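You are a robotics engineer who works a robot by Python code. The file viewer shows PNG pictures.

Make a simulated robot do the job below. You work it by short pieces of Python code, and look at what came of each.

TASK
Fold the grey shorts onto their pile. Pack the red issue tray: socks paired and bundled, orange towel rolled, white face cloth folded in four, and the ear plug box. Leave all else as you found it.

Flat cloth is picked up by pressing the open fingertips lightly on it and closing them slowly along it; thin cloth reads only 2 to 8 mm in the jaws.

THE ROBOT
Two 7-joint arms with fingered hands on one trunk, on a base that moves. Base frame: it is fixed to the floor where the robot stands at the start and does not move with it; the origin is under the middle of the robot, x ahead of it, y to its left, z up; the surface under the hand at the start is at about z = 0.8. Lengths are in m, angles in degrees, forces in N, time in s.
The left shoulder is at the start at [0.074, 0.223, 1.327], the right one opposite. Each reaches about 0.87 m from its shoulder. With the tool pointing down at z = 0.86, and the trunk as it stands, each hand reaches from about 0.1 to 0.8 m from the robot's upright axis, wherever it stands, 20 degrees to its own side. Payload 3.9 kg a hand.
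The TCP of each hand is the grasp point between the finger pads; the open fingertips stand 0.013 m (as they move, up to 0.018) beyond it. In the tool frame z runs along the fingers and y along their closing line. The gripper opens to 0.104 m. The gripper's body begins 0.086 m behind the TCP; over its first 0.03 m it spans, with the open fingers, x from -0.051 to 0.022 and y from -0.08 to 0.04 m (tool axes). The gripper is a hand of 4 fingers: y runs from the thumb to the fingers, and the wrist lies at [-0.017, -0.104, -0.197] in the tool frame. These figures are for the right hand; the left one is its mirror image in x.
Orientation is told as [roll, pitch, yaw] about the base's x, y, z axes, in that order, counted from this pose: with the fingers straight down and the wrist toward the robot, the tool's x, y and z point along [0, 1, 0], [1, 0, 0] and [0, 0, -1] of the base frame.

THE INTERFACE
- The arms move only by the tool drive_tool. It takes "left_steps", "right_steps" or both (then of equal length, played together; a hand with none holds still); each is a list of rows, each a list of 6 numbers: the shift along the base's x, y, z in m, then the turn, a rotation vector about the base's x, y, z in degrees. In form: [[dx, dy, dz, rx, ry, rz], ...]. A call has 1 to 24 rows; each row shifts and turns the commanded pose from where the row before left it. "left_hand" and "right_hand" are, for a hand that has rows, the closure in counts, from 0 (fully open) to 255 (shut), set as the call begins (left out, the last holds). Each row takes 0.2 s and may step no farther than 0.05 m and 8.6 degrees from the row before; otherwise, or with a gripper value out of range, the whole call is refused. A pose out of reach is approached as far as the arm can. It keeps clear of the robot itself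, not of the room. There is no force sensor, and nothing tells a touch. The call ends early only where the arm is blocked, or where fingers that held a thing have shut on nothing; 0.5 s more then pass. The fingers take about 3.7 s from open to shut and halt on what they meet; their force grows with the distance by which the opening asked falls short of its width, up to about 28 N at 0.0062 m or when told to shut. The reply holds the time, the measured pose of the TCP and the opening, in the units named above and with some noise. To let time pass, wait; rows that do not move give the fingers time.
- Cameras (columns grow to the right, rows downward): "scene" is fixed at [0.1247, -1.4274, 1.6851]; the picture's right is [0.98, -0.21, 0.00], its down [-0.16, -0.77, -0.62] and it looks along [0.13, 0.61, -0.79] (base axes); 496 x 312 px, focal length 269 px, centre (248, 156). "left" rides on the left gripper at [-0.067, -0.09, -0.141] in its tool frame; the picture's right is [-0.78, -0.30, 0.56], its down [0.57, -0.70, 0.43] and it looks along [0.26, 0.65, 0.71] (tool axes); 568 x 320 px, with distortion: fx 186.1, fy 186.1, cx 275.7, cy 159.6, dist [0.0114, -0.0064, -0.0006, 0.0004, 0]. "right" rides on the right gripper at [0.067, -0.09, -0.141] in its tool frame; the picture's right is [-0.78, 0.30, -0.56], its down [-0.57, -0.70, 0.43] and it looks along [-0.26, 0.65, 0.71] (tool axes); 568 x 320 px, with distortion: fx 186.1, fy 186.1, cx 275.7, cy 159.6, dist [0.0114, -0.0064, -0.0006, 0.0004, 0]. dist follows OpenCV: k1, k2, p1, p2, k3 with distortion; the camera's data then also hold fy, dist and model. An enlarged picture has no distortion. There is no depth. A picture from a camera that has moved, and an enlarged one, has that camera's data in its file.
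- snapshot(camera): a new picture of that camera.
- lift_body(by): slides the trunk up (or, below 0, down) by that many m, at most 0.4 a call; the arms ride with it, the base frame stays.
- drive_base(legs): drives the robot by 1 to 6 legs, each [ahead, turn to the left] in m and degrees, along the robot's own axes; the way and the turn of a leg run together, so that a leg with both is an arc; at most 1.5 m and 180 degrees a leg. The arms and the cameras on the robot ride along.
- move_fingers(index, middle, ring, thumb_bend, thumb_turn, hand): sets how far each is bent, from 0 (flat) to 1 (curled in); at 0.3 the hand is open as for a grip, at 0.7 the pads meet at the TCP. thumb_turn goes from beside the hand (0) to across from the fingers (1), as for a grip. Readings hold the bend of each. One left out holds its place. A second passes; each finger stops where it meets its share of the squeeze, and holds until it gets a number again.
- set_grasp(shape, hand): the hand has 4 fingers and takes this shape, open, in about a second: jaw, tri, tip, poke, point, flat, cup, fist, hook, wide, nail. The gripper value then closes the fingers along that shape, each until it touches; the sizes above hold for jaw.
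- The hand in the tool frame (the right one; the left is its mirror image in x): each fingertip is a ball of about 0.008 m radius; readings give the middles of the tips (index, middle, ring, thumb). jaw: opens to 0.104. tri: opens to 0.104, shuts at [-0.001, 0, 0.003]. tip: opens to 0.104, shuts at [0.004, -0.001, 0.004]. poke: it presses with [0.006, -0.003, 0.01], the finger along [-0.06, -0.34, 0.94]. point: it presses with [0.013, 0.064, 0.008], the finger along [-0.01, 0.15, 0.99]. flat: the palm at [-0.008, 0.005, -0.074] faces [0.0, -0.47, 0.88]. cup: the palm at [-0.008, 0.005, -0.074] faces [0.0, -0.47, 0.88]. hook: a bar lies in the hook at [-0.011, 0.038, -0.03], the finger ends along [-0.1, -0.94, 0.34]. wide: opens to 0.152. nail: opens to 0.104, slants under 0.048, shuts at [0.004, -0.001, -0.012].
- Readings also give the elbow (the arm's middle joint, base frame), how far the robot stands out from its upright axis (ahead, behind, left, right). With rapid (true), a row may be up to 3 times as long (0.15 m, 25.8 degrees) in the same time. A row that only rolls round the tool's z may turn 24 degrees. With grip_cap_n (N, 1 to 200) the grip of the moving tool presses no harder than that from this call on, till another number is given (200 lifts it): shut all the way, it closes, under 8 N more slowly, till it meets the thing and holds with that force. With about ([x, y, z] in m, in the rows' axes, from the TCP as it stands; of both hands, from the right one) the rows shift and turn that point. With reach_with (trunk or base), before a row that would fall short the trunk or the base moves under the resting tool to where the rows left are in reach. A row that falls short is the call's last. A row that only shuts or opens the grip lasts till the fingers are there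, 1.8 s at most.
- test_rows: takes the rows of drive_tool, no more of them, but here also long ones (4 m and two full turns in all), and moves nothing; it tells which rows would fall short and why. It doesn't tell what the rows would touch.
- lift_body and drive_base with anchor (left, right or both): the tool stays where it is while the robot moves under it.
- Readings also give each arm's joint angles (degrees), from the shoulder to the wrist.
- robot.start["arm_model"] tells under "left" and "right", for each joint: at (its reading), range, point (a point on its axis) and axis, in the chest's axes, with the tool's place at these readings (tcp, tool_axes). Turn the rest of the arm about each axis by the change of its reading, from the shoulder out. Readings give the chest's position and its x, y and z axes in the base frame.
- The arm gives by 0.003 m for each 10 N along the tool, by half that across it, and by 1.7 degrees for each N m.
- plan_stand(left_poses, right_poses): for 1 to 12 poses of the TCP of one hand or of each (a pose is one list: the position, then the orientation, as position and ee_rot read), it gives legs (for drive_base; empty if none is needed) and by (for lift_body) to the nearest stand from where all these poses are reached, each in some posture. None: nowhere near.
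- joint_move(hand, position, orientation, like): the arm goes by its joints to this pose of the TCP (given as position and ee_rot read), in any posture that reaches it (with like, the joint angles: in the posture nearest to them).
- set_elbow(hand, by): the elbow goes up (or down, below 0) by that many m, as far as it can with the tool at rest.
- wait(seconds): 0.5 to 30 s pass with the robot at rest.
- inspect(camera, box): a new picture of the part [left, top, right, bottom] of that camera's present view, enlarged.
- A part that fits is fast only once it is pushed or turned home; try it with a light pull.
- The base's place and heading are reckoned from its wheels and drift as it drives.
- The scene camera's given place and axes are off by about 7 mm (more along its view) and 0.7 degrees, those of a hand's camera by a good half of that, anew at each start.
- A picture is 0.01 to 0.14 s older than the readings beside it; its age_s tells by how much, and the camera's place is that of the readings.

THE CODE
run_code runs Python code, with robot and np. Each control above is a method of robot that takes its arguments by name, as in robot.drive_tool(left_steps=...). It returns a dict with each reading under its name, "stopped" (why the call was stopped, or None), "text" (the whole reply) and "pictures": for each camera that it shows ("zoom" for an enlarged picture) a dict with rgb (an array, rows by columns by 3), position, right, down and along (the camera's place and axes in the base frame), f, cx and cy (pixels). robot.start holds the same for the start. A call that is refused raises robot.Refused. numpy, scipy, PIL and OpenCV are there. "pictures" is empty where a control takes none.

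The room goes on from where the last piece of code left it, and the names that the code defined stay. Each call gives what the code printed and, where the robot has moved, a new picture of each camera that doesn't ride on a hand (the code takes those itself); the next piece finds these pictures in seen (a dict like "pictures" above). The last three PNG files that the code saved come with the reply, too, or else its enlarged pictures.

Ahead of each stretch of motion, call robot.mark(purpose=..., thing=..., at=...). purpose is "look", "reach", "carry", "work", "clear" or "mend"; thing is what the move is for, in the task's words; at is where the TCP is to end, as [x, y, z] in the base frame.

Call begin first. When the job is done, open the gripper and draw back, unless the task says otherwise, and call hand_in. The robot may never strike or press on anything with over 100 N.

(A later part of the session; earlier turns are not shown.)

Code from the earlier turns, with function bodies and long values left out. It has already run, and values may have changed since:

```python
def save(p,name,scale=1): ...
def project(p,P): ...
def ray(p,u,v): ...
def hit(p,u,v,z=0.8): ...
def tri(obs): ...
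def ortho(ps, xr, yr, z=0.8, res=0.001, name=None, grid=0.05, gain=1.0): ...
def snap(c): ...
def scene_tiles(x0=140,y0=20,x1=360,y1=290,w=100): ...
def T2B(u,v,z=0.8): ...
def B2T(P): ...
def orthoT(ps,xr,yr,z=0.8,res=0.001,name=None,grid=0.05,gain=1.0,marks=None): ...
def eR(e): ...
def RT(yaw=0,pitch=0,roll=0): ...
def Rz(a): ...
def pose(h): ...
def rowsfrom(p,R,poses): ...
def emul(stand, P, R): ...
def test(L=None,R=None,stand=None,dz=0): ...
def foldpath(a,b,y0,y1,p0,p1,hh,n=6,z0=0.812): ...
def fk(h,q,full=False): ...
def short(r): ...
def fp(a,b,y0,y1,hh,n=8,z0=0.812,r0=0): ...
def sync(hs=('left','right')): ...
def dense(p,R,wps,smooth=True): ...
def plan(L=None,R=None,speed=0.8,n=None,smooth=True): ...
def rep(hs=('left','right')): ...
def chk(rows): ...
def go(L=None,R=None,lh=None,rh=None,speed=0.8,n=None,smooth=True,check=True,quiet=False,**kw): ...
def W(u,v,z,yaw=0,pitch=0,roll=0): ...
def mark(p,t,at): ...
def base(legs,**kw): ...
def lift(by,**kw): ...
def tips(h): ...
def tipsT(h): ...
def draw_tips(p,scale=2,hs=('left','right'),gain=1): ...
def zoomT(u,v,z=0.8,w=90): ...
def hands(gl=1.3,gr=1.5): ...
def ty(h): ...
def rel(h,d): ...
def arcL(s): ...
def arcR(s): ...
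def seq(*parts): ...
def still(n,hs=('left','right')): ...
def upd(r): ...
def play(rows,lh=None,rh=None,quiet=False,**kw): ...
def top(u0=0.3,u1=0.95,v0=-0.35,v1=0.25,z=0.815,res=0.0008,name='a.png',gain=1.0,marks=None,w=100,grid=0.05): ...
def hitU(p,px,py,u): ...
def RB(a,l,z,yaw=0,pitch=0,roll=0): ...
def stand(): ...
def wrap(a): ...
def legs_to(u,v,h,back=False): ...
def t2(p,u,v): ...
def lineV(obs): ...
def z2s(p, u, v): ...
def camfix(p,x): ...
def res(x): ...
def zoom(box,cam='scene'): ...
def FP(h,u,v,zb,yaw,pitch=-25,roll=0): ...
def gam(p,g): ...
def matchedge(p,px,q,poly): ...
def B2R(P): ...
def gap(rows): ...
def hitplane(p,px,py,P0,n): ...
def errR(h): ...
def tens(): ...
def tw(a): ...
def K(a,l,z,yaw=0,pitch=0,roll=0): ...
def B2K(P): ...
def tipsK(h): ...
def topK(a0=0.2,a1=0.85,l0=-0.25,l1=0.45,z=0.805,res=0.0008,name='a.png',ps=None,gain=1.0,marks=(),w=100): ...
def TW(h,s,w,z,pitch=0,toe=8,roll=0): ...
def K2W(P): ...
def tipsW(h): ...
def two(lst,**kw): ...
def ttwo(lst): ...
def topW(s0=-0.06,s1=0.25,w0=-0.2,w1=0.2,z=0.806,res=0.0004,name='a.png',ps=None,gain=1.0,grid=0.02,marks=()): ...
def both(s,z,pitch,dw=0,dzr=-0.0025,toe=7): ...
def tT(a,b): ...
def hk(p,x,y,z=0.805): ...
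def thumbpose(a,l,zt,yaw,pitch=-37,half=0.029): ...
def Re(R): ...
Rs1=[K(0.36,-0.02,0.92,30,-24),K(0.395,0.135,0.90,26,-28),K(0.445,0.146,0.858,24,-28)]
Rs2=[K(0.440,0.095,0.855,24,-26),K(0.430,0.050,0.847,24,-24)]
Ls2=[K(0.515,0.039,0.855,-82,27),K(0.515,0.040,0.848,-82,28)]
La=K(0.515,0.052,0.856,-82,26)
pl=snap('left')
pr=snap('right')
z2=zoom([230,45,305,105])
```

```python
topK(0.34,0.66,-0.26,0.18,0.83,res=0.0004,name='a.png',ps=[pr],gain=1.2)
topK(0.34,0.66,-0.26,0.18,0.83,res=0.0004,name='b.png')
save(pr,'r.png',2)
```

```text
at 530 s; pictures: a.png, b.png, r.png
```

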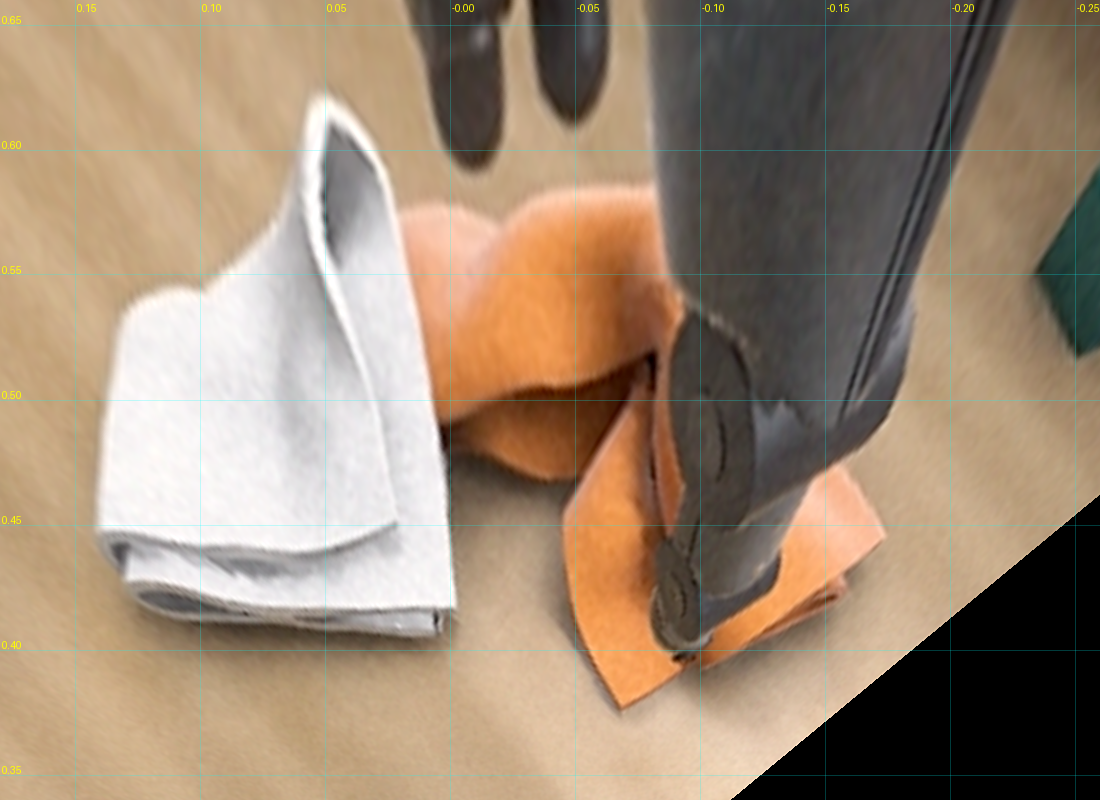

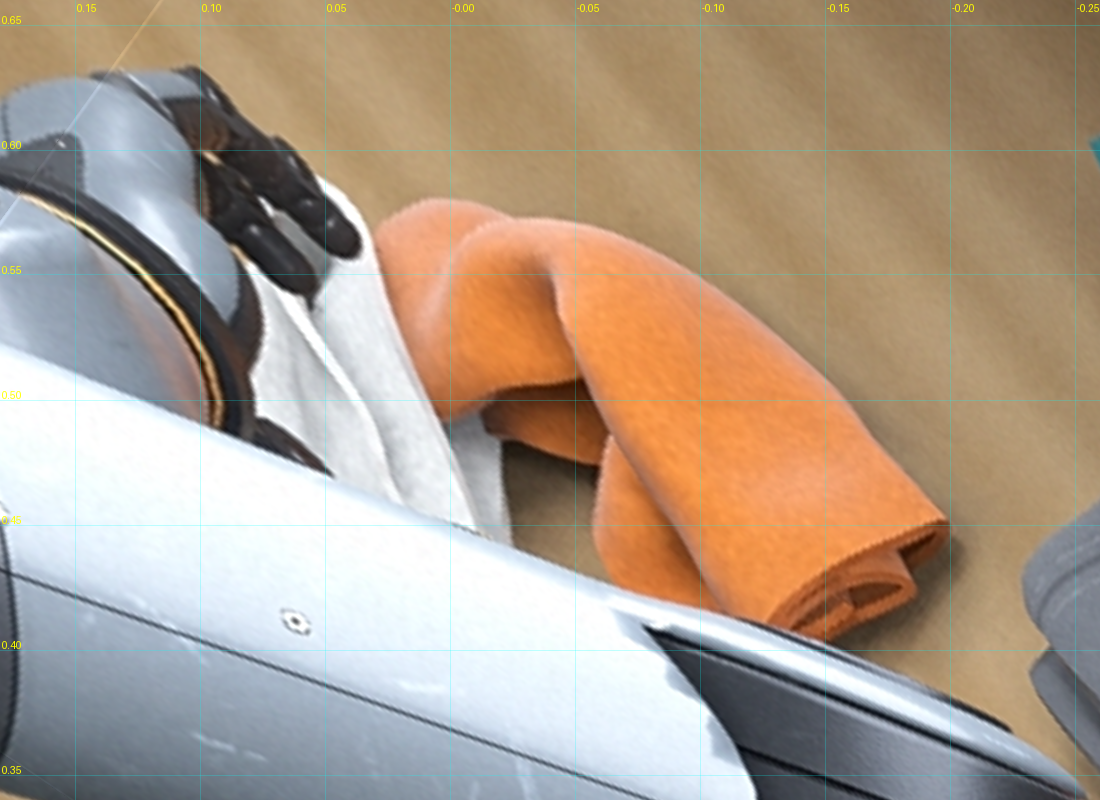

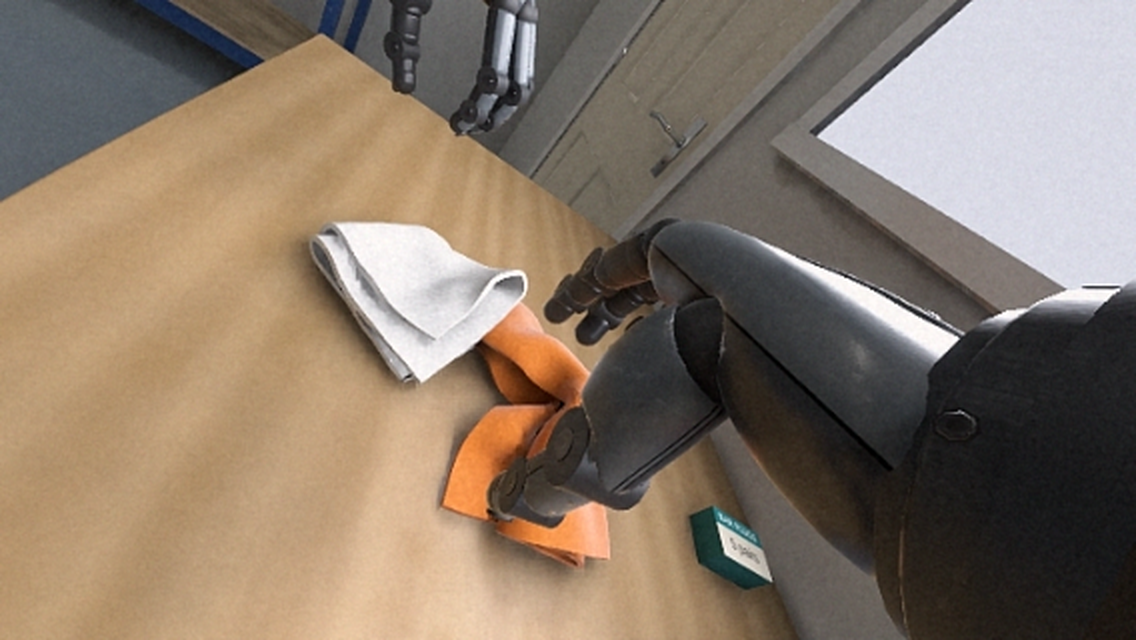

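```python
zt=zoom([240,150,360,285]); save(zt,'z1.png',2)
orthoT([zt],(0.56,0.96),(-1.06,-0.58),z=0.806,res=0.0005,name='a.png')
orthoT([zt],(0.56,0.96),(-1.06,-0.58),z=0.860,res=0.0005,name='b.png')
```

```text
at 530 s; pictures: z1.png, a.png, b.png
```

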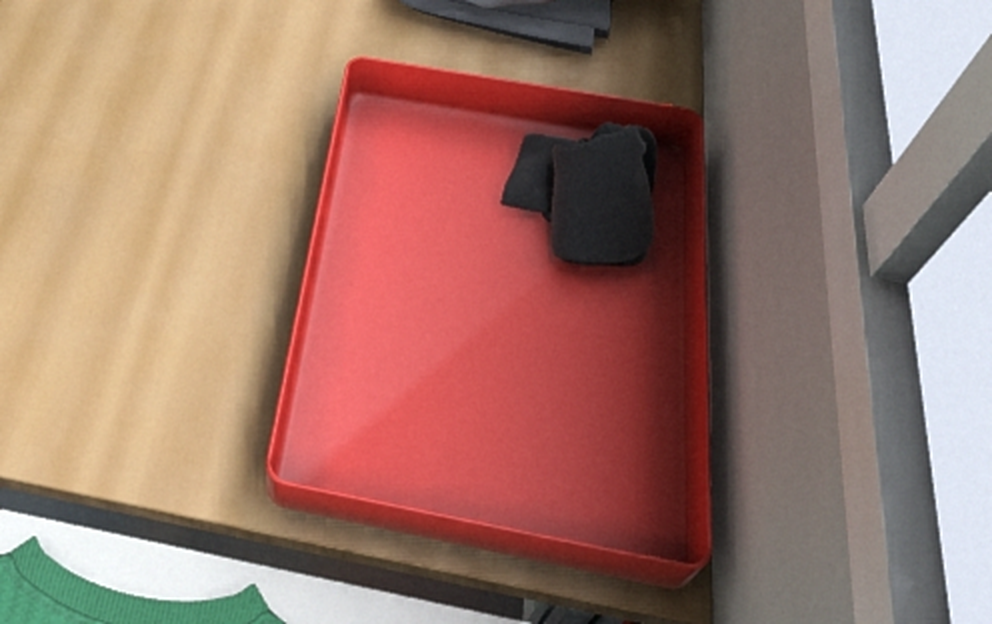

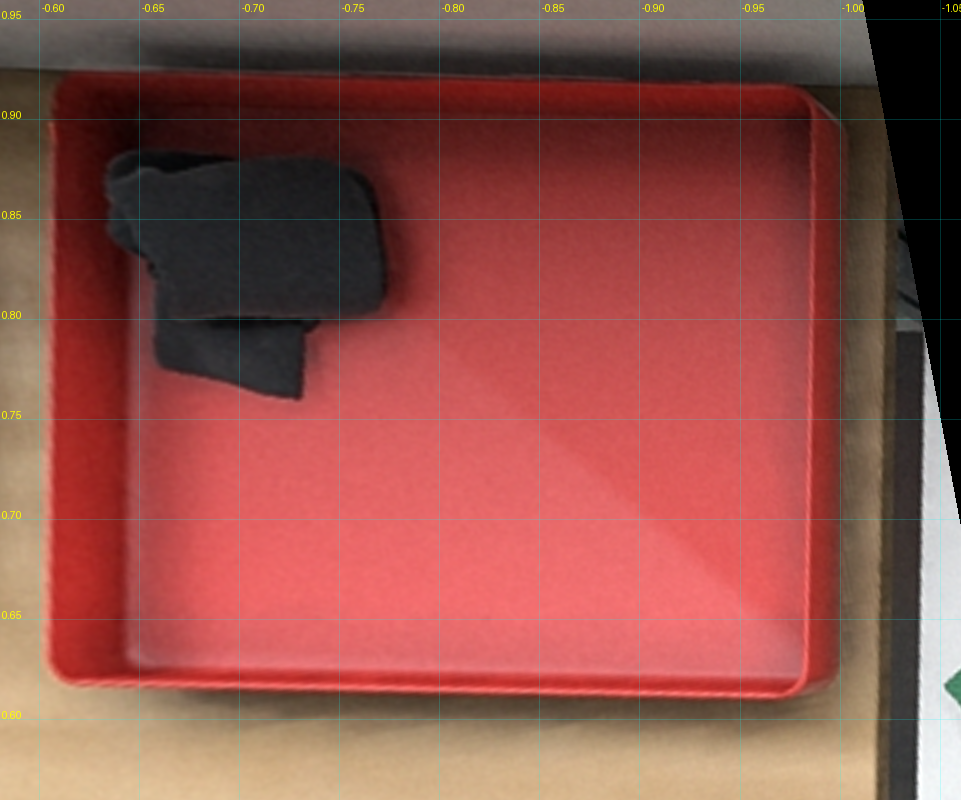

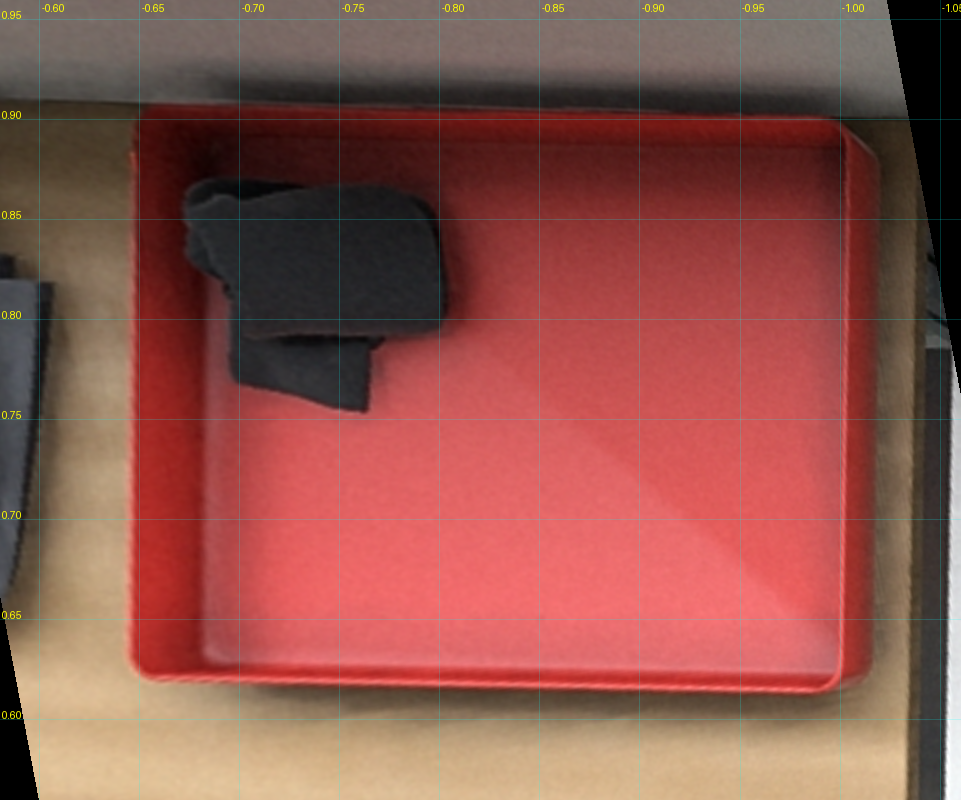

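```python
rep()
p=snap('scene'); save(p,'s.png',2)
hands()
import inspect as _i
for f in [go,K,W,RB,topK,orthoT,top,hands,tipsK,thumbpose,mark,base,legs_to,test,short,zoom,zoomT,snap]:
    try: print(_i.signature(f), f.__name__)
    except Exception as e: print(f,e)
```

```text
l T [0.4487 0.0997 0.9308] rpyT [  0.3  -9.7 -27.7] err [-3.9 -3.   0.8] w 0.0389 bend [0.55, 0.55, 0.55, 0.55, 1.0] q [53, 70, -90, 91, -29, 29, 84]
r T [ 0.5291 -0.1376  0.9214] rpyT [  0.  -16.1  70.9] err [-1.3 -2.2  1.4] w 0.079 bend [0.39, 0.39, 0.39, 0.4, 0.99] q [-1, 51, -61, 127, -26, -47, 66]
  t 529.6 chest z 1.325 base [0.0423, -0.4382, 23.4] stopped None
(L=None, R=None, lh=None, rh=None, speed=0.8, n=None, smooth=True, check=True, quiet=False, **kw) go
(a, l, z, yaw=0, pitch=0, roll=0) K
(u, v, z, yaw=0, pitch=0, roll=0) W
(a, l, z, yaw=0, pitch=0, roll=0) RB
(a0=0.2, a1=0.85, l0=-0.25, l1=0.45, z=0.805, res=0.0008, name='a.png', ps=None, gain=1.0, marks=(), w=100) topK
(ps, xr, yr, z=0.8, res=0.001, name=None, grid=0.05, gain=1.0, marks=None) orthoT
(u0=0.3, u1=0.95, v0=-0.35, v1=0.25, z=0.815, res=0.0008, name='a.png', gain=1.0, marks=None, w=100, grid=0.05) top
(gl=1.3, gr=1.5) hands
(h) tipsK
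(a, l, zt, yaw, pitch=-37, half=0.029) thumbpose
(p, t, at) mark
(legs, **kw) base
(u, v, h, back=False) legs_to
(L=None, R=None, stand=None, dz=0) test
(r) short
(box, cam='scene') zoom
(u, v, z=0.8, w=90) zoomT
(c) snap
at 530 s; pictures: s.png, h.png
```

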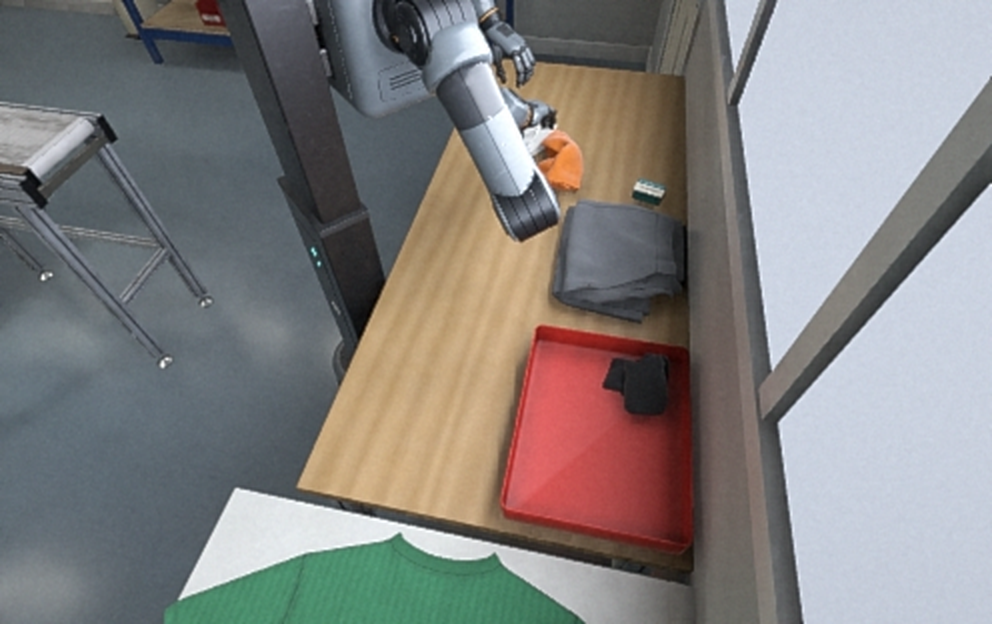

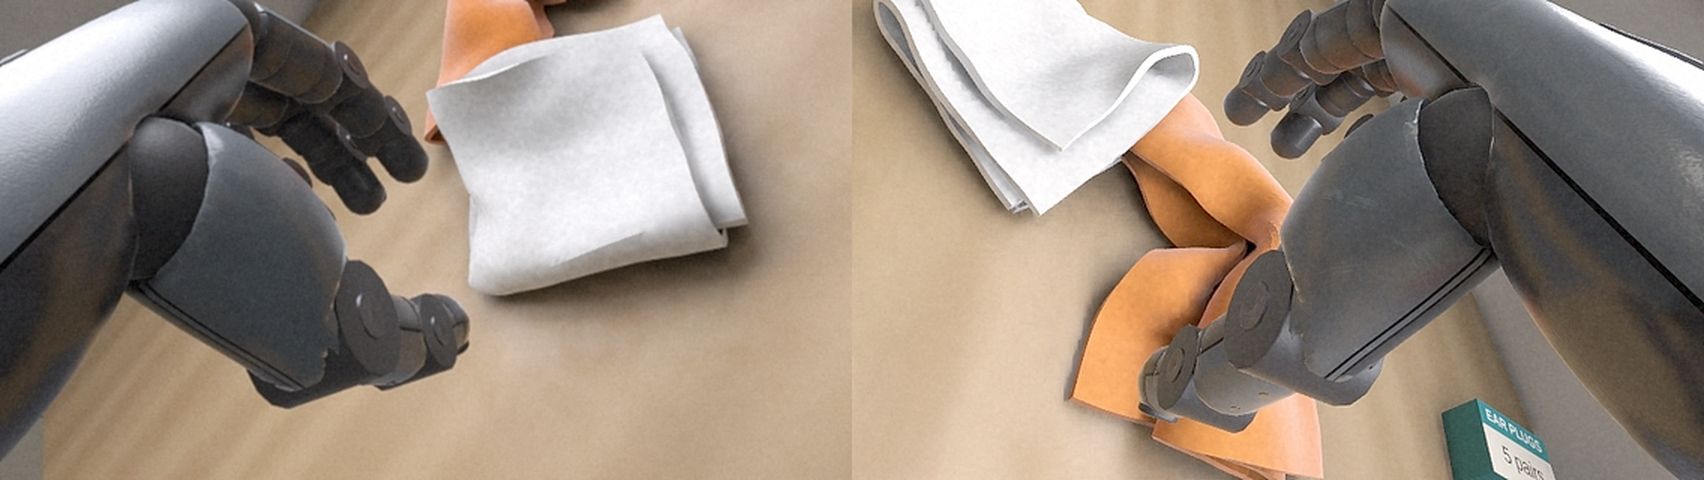

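```python
z=robot.inspect(camera='scene',box=[245,50,305,110]); 
from PIL import Image
Image.fromarray(z['pictures']['zoom']['rgb']).save('z1.png')
pr=snap('right'); save(pr,'r.png',2)
topK(0.3,0.7,-0.25,0.2,0.82,0.0006,'a.png',[pr])
```

```text
at 530 s; pictures: z1.png, r.png, a.png
```

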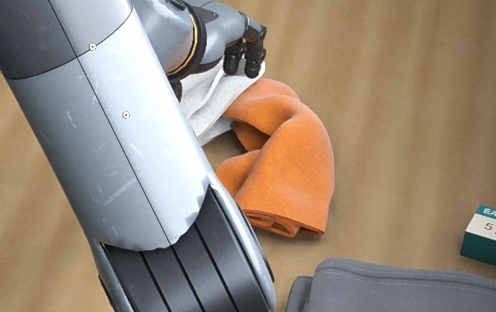

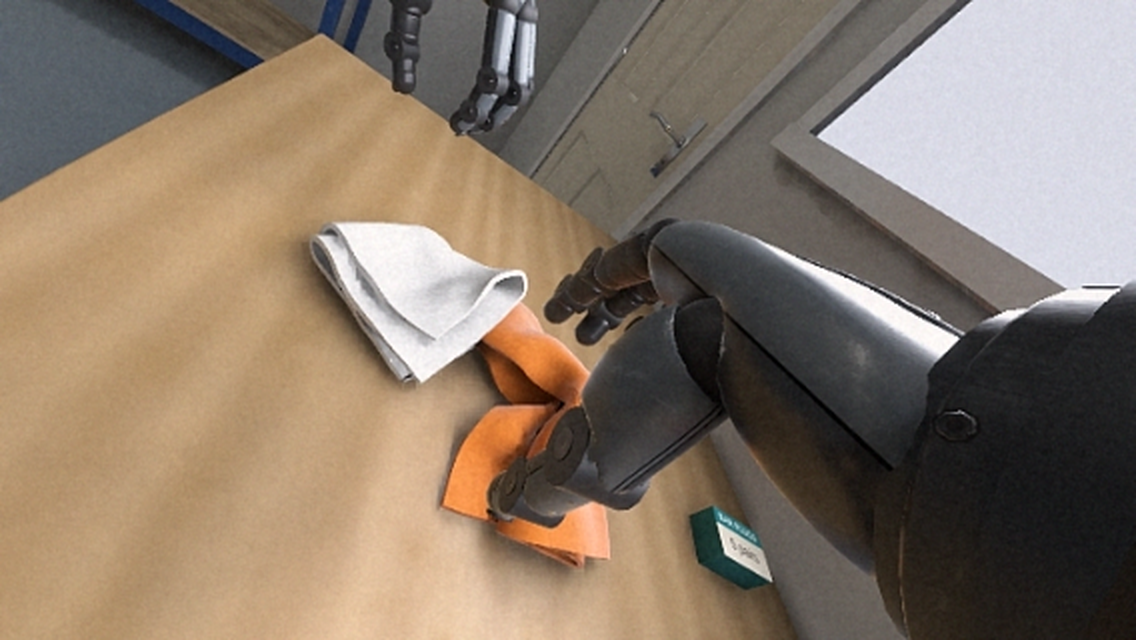

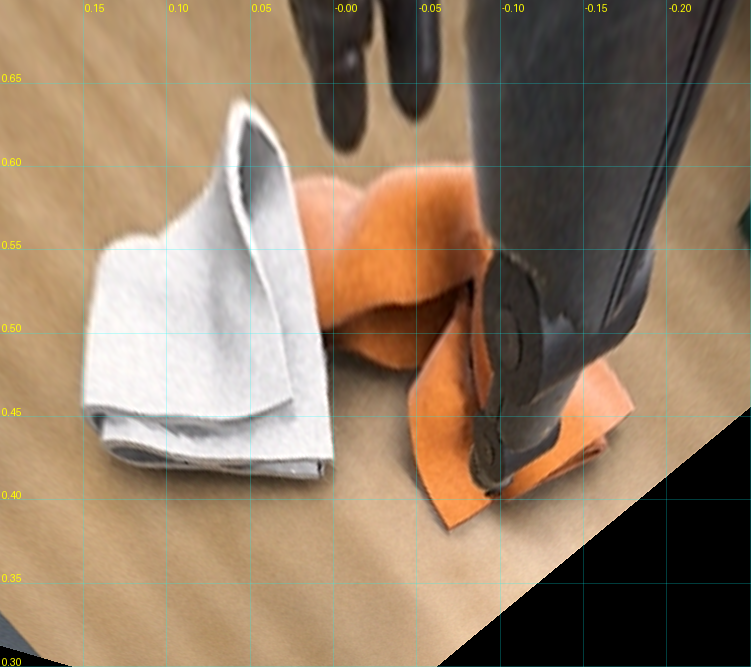

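```python
z=robot.inspect(camera='right',box=[140,95,290,205]); Image.fromarray(z['pictures']['zoom']['rgb']).resize((1136,640)).save('z1.png')
z=robot.inspect(camera='left',box=[265,0,515,215]); Image.fromarray(z['pictures']['zoom']['rgb']).resize((1136,640)).save('z2.png')
print(short(test(R=[K(0.47,-0.11,0.90,-20,-5),K(0.48,-0.105,0.89,-57,0),K(0.48,-0.105,0.82,-57,0),K(0.52,-0.16,0.83,-6,-10)])))
```

```text
at 530 s; pictures: scene, z1.png, z2.png
```

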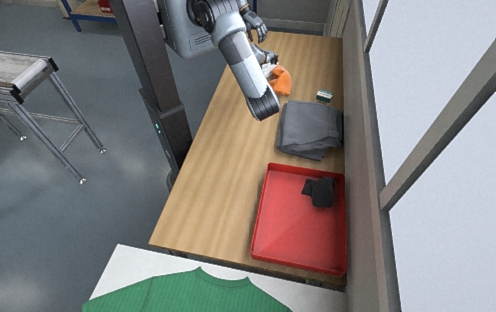

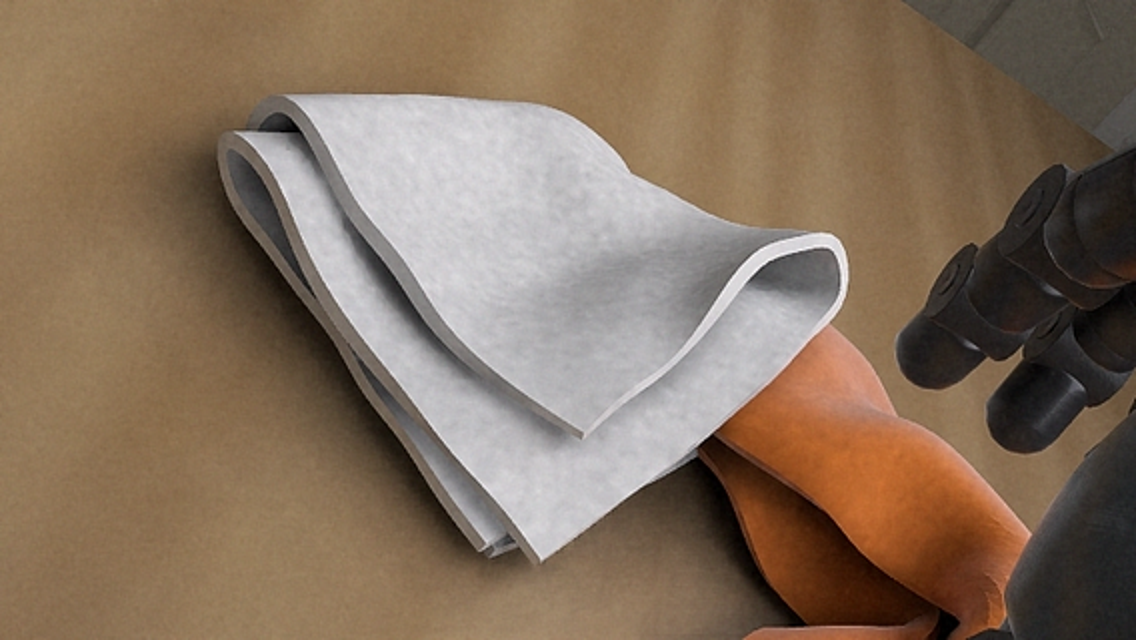

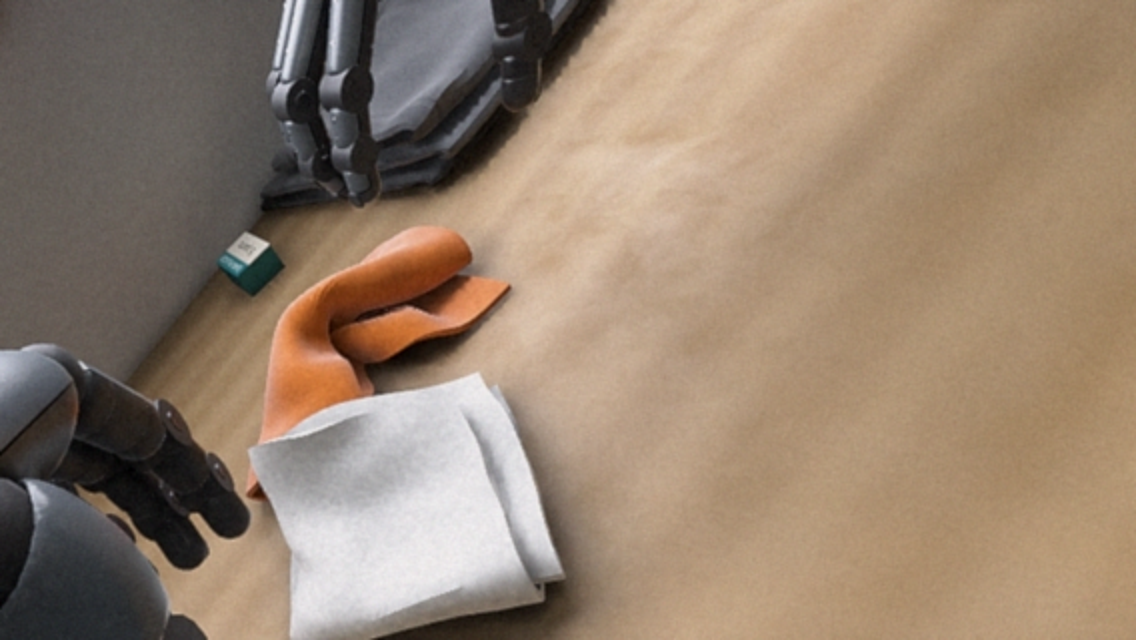

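```python
zs=robot.inspect(camera='scene',box=[255,55,305,105])['pictures']['zoom']
topK(0.35,0.65,-0.25,0.2,0.825,0.0006,'a.png',[zs])
pl=snap('left')
topK(0.35,0.65,-0.25,0.2,0.825,0.0006,'b.png',[pl])
print(tipsK('left'),tipsK('right'))
```

```text
[[0.5136355  0.13189217 0.93076756]
 [0.53319568 0.1376818  0.93143056]
 [0.55241355 0.14388558 0.93555929]
 [0.50865627 0.18651389 0.92291738]] [[ 0.43512491 -0.03172436  0.93043913]
 [ 0.44519258 -0.05088086  0.93123941]
 [ 0.45324845 -0.07214748  0.93490326]
 [ 0.35542143 -0.0794947   0.90578106]]
at 530 s; pictures: a.png, b.png
```

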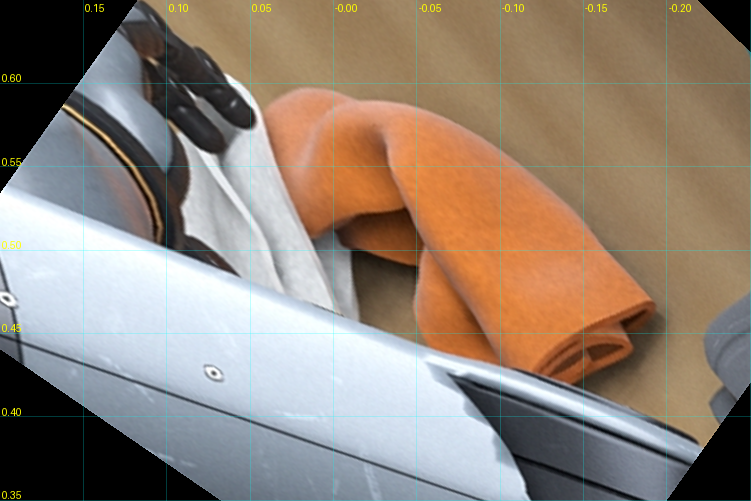

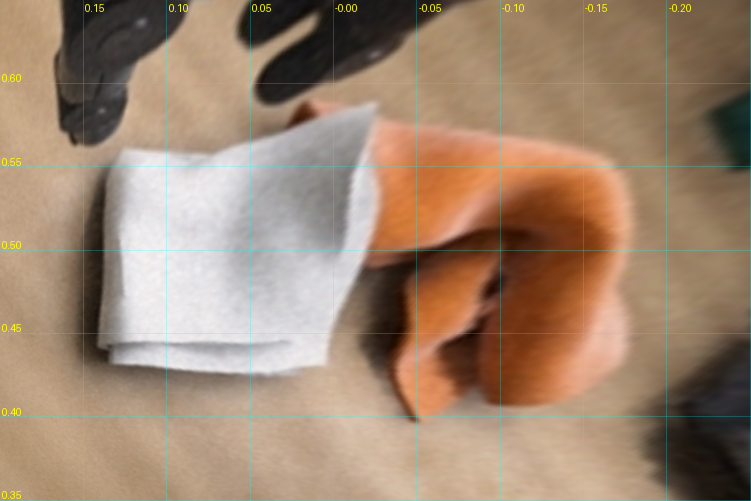

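```python
Lp=thumbpose(0.49,0.158,0.8165,-87,-30,0.029)
Rp=K(0.481,-0.113,0.885,-53,8)
mark('reach','orange towel roll and white face cloth',Rp)
go(L=[K(0.50,0.15,0.885,-82,-22),Lp],R=[K(0.45,-0.09,0.915,-20,-3),Rp],lh=150,rh=0,speed=0.8)
print(tipsK('left'),tipsK('right'))
hands()
z=robot.inspect(camera='scene',box=[245,50,305,110]); Image.fromarray(z['pictures']['zoom']['rgb']).save('z1.png')
```

```text
l T [0.4488 0.0598 0.8333] rpyT [  0.2 -29.9 -40.5] err [-3.1 -4.2  0.6] w 0.042 bend [0.54, 0.53, 0.54, 0.54, 1.0] q [34, 50, -79, 63, -14, 54, 48]
r T [ 0.6231 -0.1158  0.8858] rpyT [ 0.2  8.  -6.3] err [-1.4 -2.9  0.8] w 0.0951 bend [0.31, 0.3, 0.3, 0.36, 0.98] q [9, 12, -42, 100, -15, -101, 94]
  t 532.5 chest z 1.3252 base [0.0423, -0.4382, 23.4] stopped None
[[0.4778749  0.10565408 0.84475583]
 [0.49834977 0.10670202 0.84423487]
 [0.51908483 0.11028265 0.84768982]
 [0.4850609  0.15732811 0.81474157]] [[ 0.52147844 -0.15197645  0.87496692]
 [ 0.50472644 -0.1672853   0.87226326]
 [ 0.4863946  -0.18270008  0.87704846]
 [ 0.44209482 -0.06641061  0.892354  ]]
at 534 s; pictures: scene, h.png, z1.png
```

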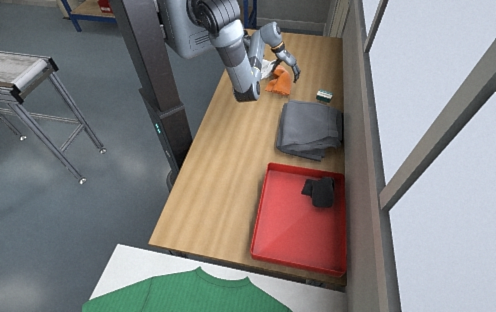

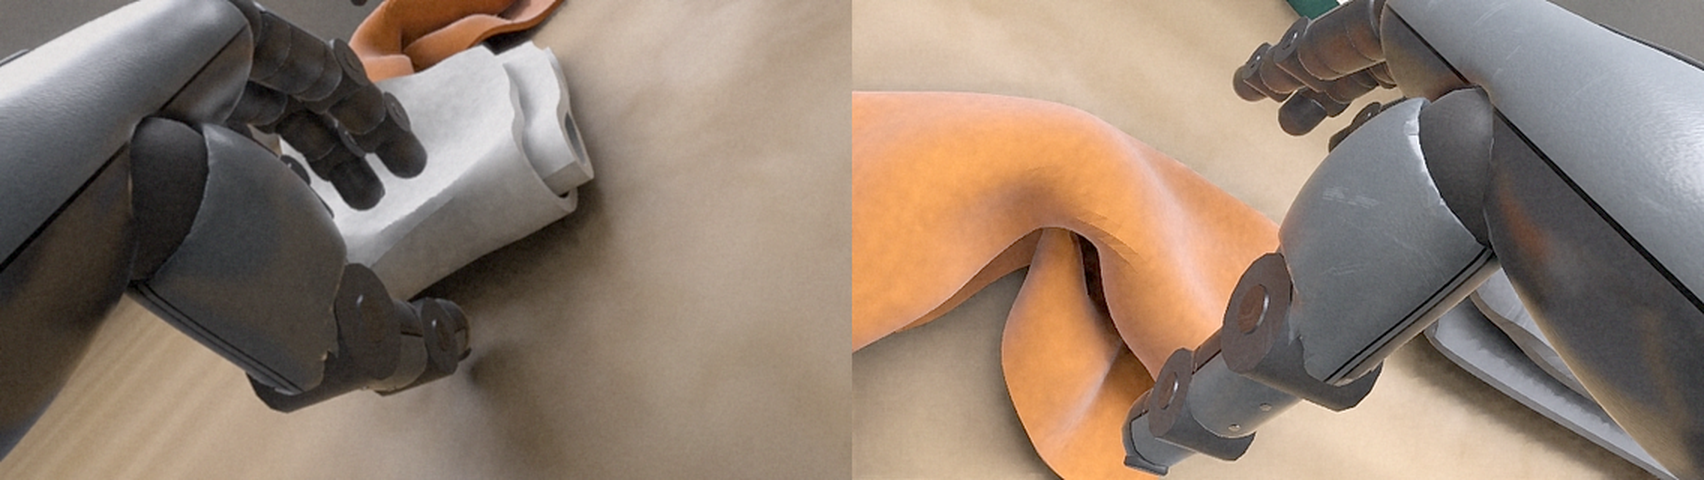

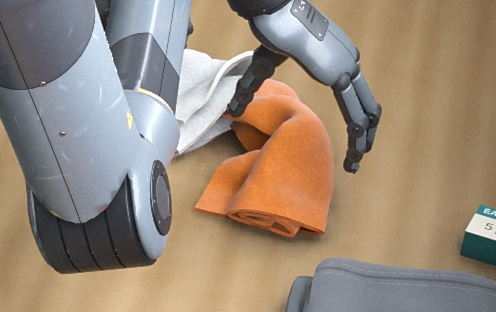

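```python
Lp=thumbpose(0.49,0.130,0.816,-87,-30,0.029)
Rp=K(0.484,-0.118,0.8235,-53,8)
mark('reach','orange towel roll and white face cloth',Rp)
go(L=[Lp],R=[Rp],n=5)
print(tipsK('left'),tipsK('right'))
hands()
z=robot.inspect(camera='scene',box=[245,50,305,110]); Image.fromarray(z['pictures']['zoom']['rgb']).save('z1.png')
save(snap('right'),'r.png',2)
```

```text
l T [0.4688 0.0415 0.833 ] rpyT [  0.2 -29.8 -40.5] err [-3.4 -3.2  0.8] w 0.042 bend [0.54, 0.53, 0.54, 0.54, 1.0] q [34, 48, -79, 64, -14, 51, 49]
r T [ 0.6285 -0.117   0.8245] rpyT [ 0.2  7.9 -6.1] err [-1.6 -2.9  1. ] w 0.0958 bend [0.3, 0.3, 0.3, 0.36, 0.98] q [8, 12, -43, 91, -15, -91, 97]
  t 535.2 chest z 1.3252 base [0.0423, -0.4382, 23.4] stopped None
[[0.47834517 0.07851756 0.84440832]
 [0.49882    0.0795664  0.84388745]
 [0.51955535 0.08314101 0.84734686]
 [0.48552862 0.13024383 0.81448357]] [[ 0.52549095 -0.15803128  0.81241492]
 [ 0.50774586 -0.17202597  0.81106571]
 [ 0.48946289 -0.187498    0.81585313]
 [ 0.44474142 -0.07134274  0.83095002]]
at 537 s; pictures: scene, h.png, z1.png, r.png
```

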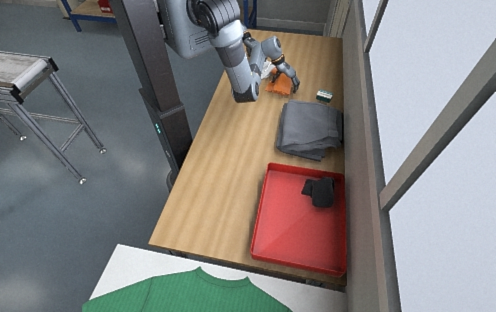

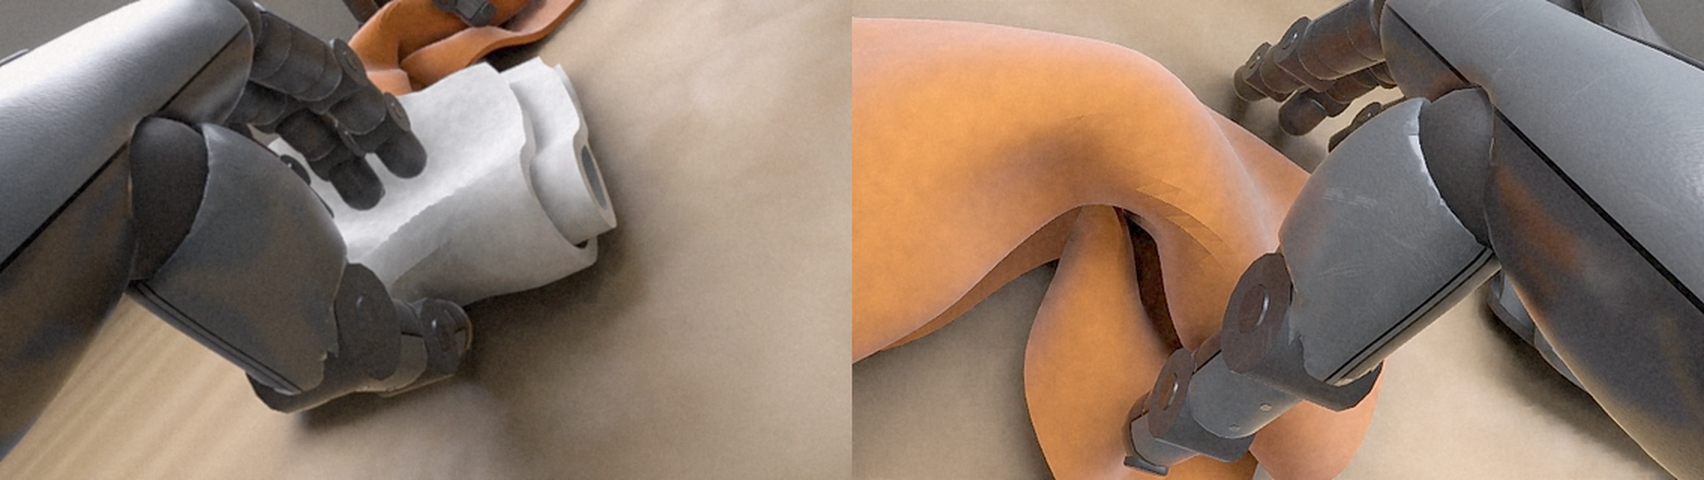

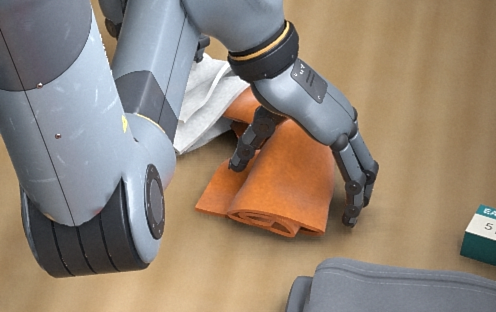

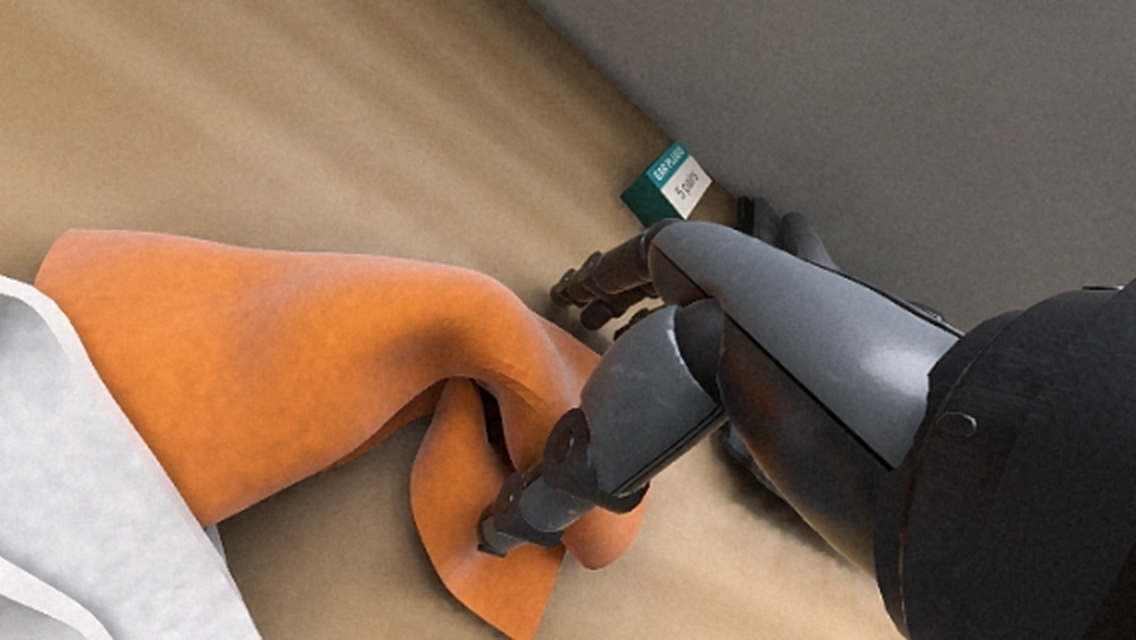

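```python
Lp=K(0.4913,0.106,0.826,-87,-30)
Rp=K(0.482,-0.115,0.8205,-53,3)
mark('reach','orange towel roll and white face cloth',Rp)
go(L=[Lp],R=[Rp],lh=255,rh=178,n=7,grip_cap_n=9)
upd(robot.wait(seconds=1.2)); rep()
print(tipsK('left'),tipsK('right'))
hands()
z=robot.inspect(camera='scene',box=[245,50,305,110]); Image.fromarray(z['pictures']['zoom']['rgb']).save('z1.png')
save(snap('right'),'r.png',2)
```

```text
l T [0.4689 0.0411 0.8278] rpyT [  0.2 -29.9 -40.5] err [-3.3 -3.7  1.8] w 0.0069 bend [0.68, 0.67, 0.7, 0.63, 1.0] q [34, 47, -79, 63, -14, 52, 48]
r T [ 0.6248 -0.1154  0.8219] rpyT [ 0.2  3.  -6.1] err [-1.8 -1.9  1.4] w 0.029 bend [0.62, 0.61, 0.62, 0.6, 1.0] q [8, 12, -46, 89, -20, -92, 101]
  t 538.6 chest z 1.3255 base [0.0423, -0.4382, 23.4] stopped None
l T [0.4687 0.0412 0.8277] rpyT [  0.2 -29.8 -40.5] err [-3.4 -3.7  1.7] w 0.0046 bend [0.68, 0.69, 0.71, 0.64, 1.0] q [34, 47, -79, 63, -14, 52, 48]
r T [ 0.625  -0.1158  0.8218] rpyT [ 0.2  3.  -6.1] err [-1.6 -2.3  1.3] w 0.0254 bend [0.62, 0.62, 0.66, 0.6, 1.0] q [8, 12, -46, 89, -19, -92, 101]
  t 539.9 chest z 1.3255 base [0.0423, -0.4382, 23.4] stopped None
[[0.47984968 0.09672043 0.82737763]
 [0.49802821 0.09753052 0.8286484 ]
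 [0.51649828 0.10461207 0.827149  ]
 [0.48573505 0.11957373 0.81622643]] [[ 0.49699944 -0.12562241  0.8178324 ]
 [ 0.48181614 -0.13737379  0.81745542]
 [ 0.46181426 -0.14444766  0.82032684]
 [ 0.46640293 -0.09838519  0.82091262]]
at 540 s; pictures: scene, h.png, z1.png, r.png
```

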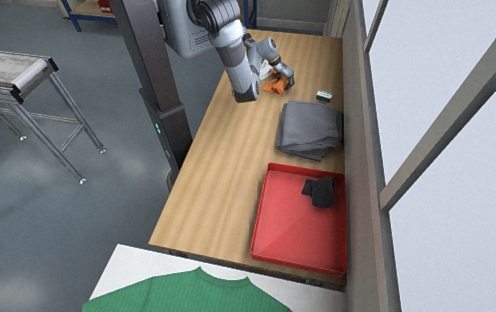

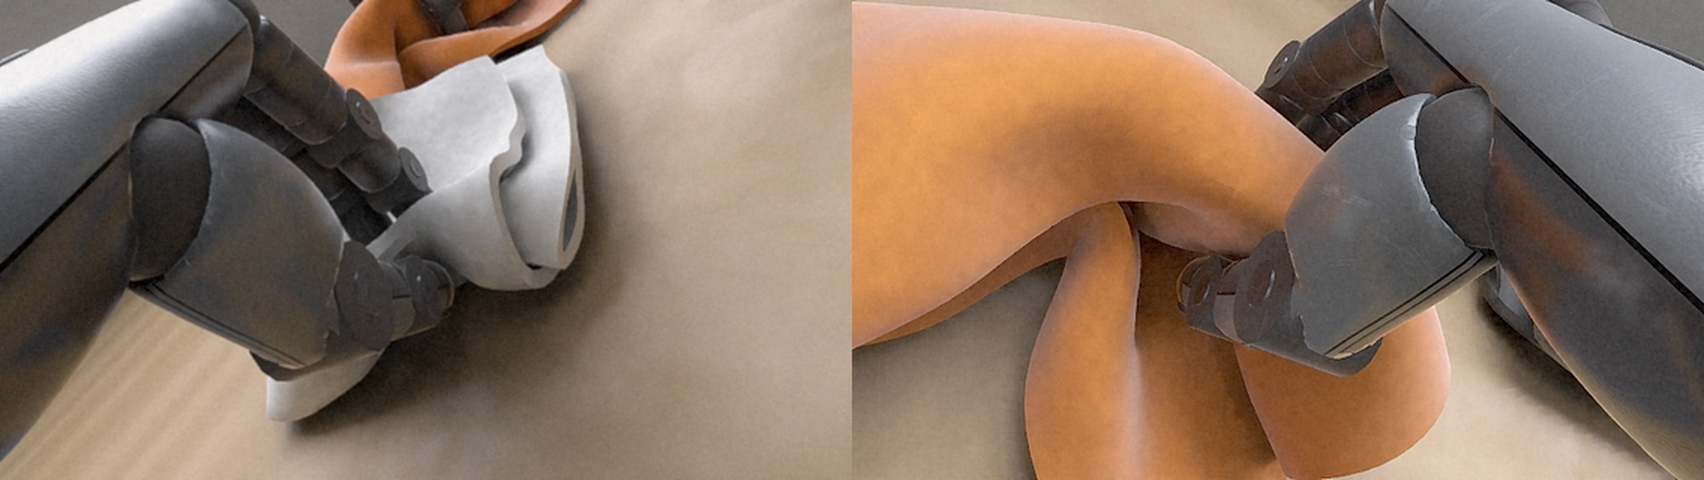

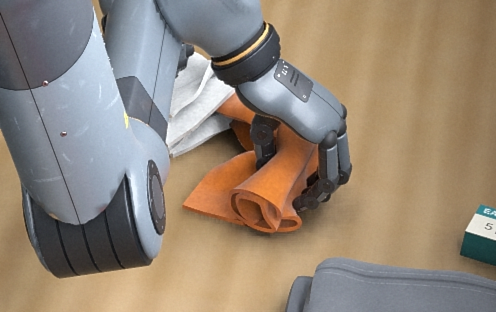

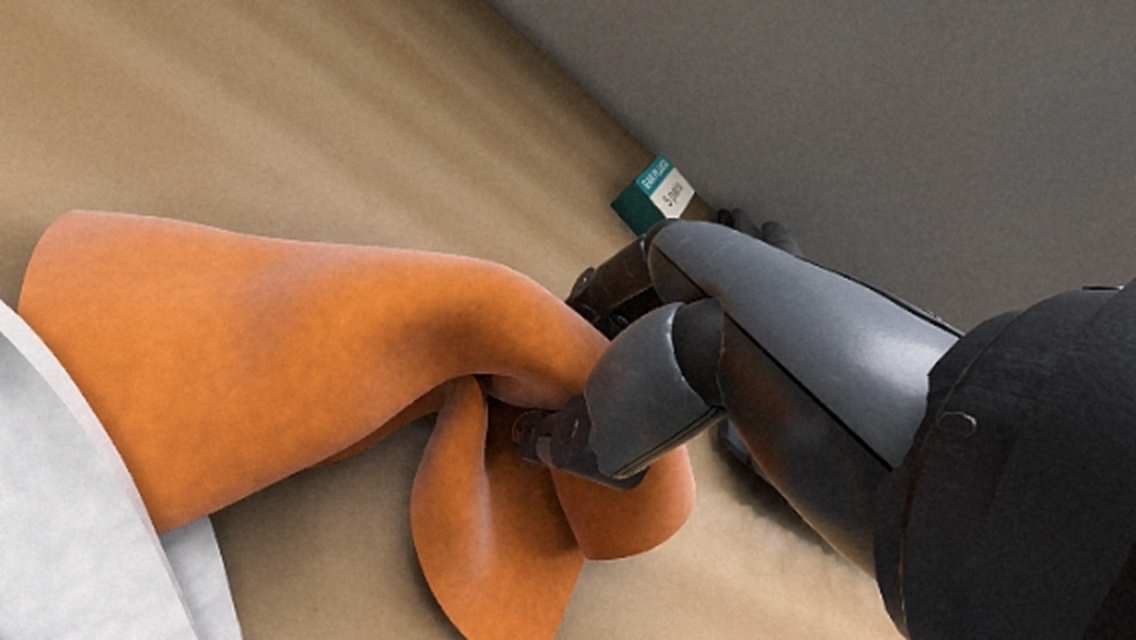

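```python
Rp=K(0.533,-0.166,0.830,-5,-10)
mark('work','orange towel roll',Rp)
go(R=[K(0.502,-0.145,0.828,-30,-3),Rp],n=9)
print(tipsK('left'),tipsK('right'))
hands()
z=robot.inspect(camera='scene',box=[250,50,320,110]); Image.fromarray(z['pictures']['zoom']['rgb']).save('z1.png')
save(snap('right'),'r.png',2)
```

```text
r T [ 0.6973 -0.1134  0.8307] rpyT [  0.1 -10.   41.8] err [-1.4 -2.1  0.7] w 0.0246 bend [0.62, 0.62, 0.66, 0.6, 1.0] q [8, 38, -52, 97, -18, -52, 78]
  t 542.2 chest z 1.3259 base [0.0423, -0.4382, 23.4] stopped None
[[0.48019209 0.0970081  0.82707763]
 [0.49837062 0.0978182  0.8283484 ]
 [0.51684069 0.10489974 0.826849  ]
 [0.48607746 0.1198614  0.81592643]] [[ 0.55049438 -0.16006802  0.83107601]
 [ 0.54869162 -0.17837935  0.8300886 ]
 [ 0.54046284 -0.1987565   0.832162  ]
 [ 0.5101061  -0.16453624  0.82504922]]
at 542 s; pictures: scene, h.png, z1.png, r.png
```

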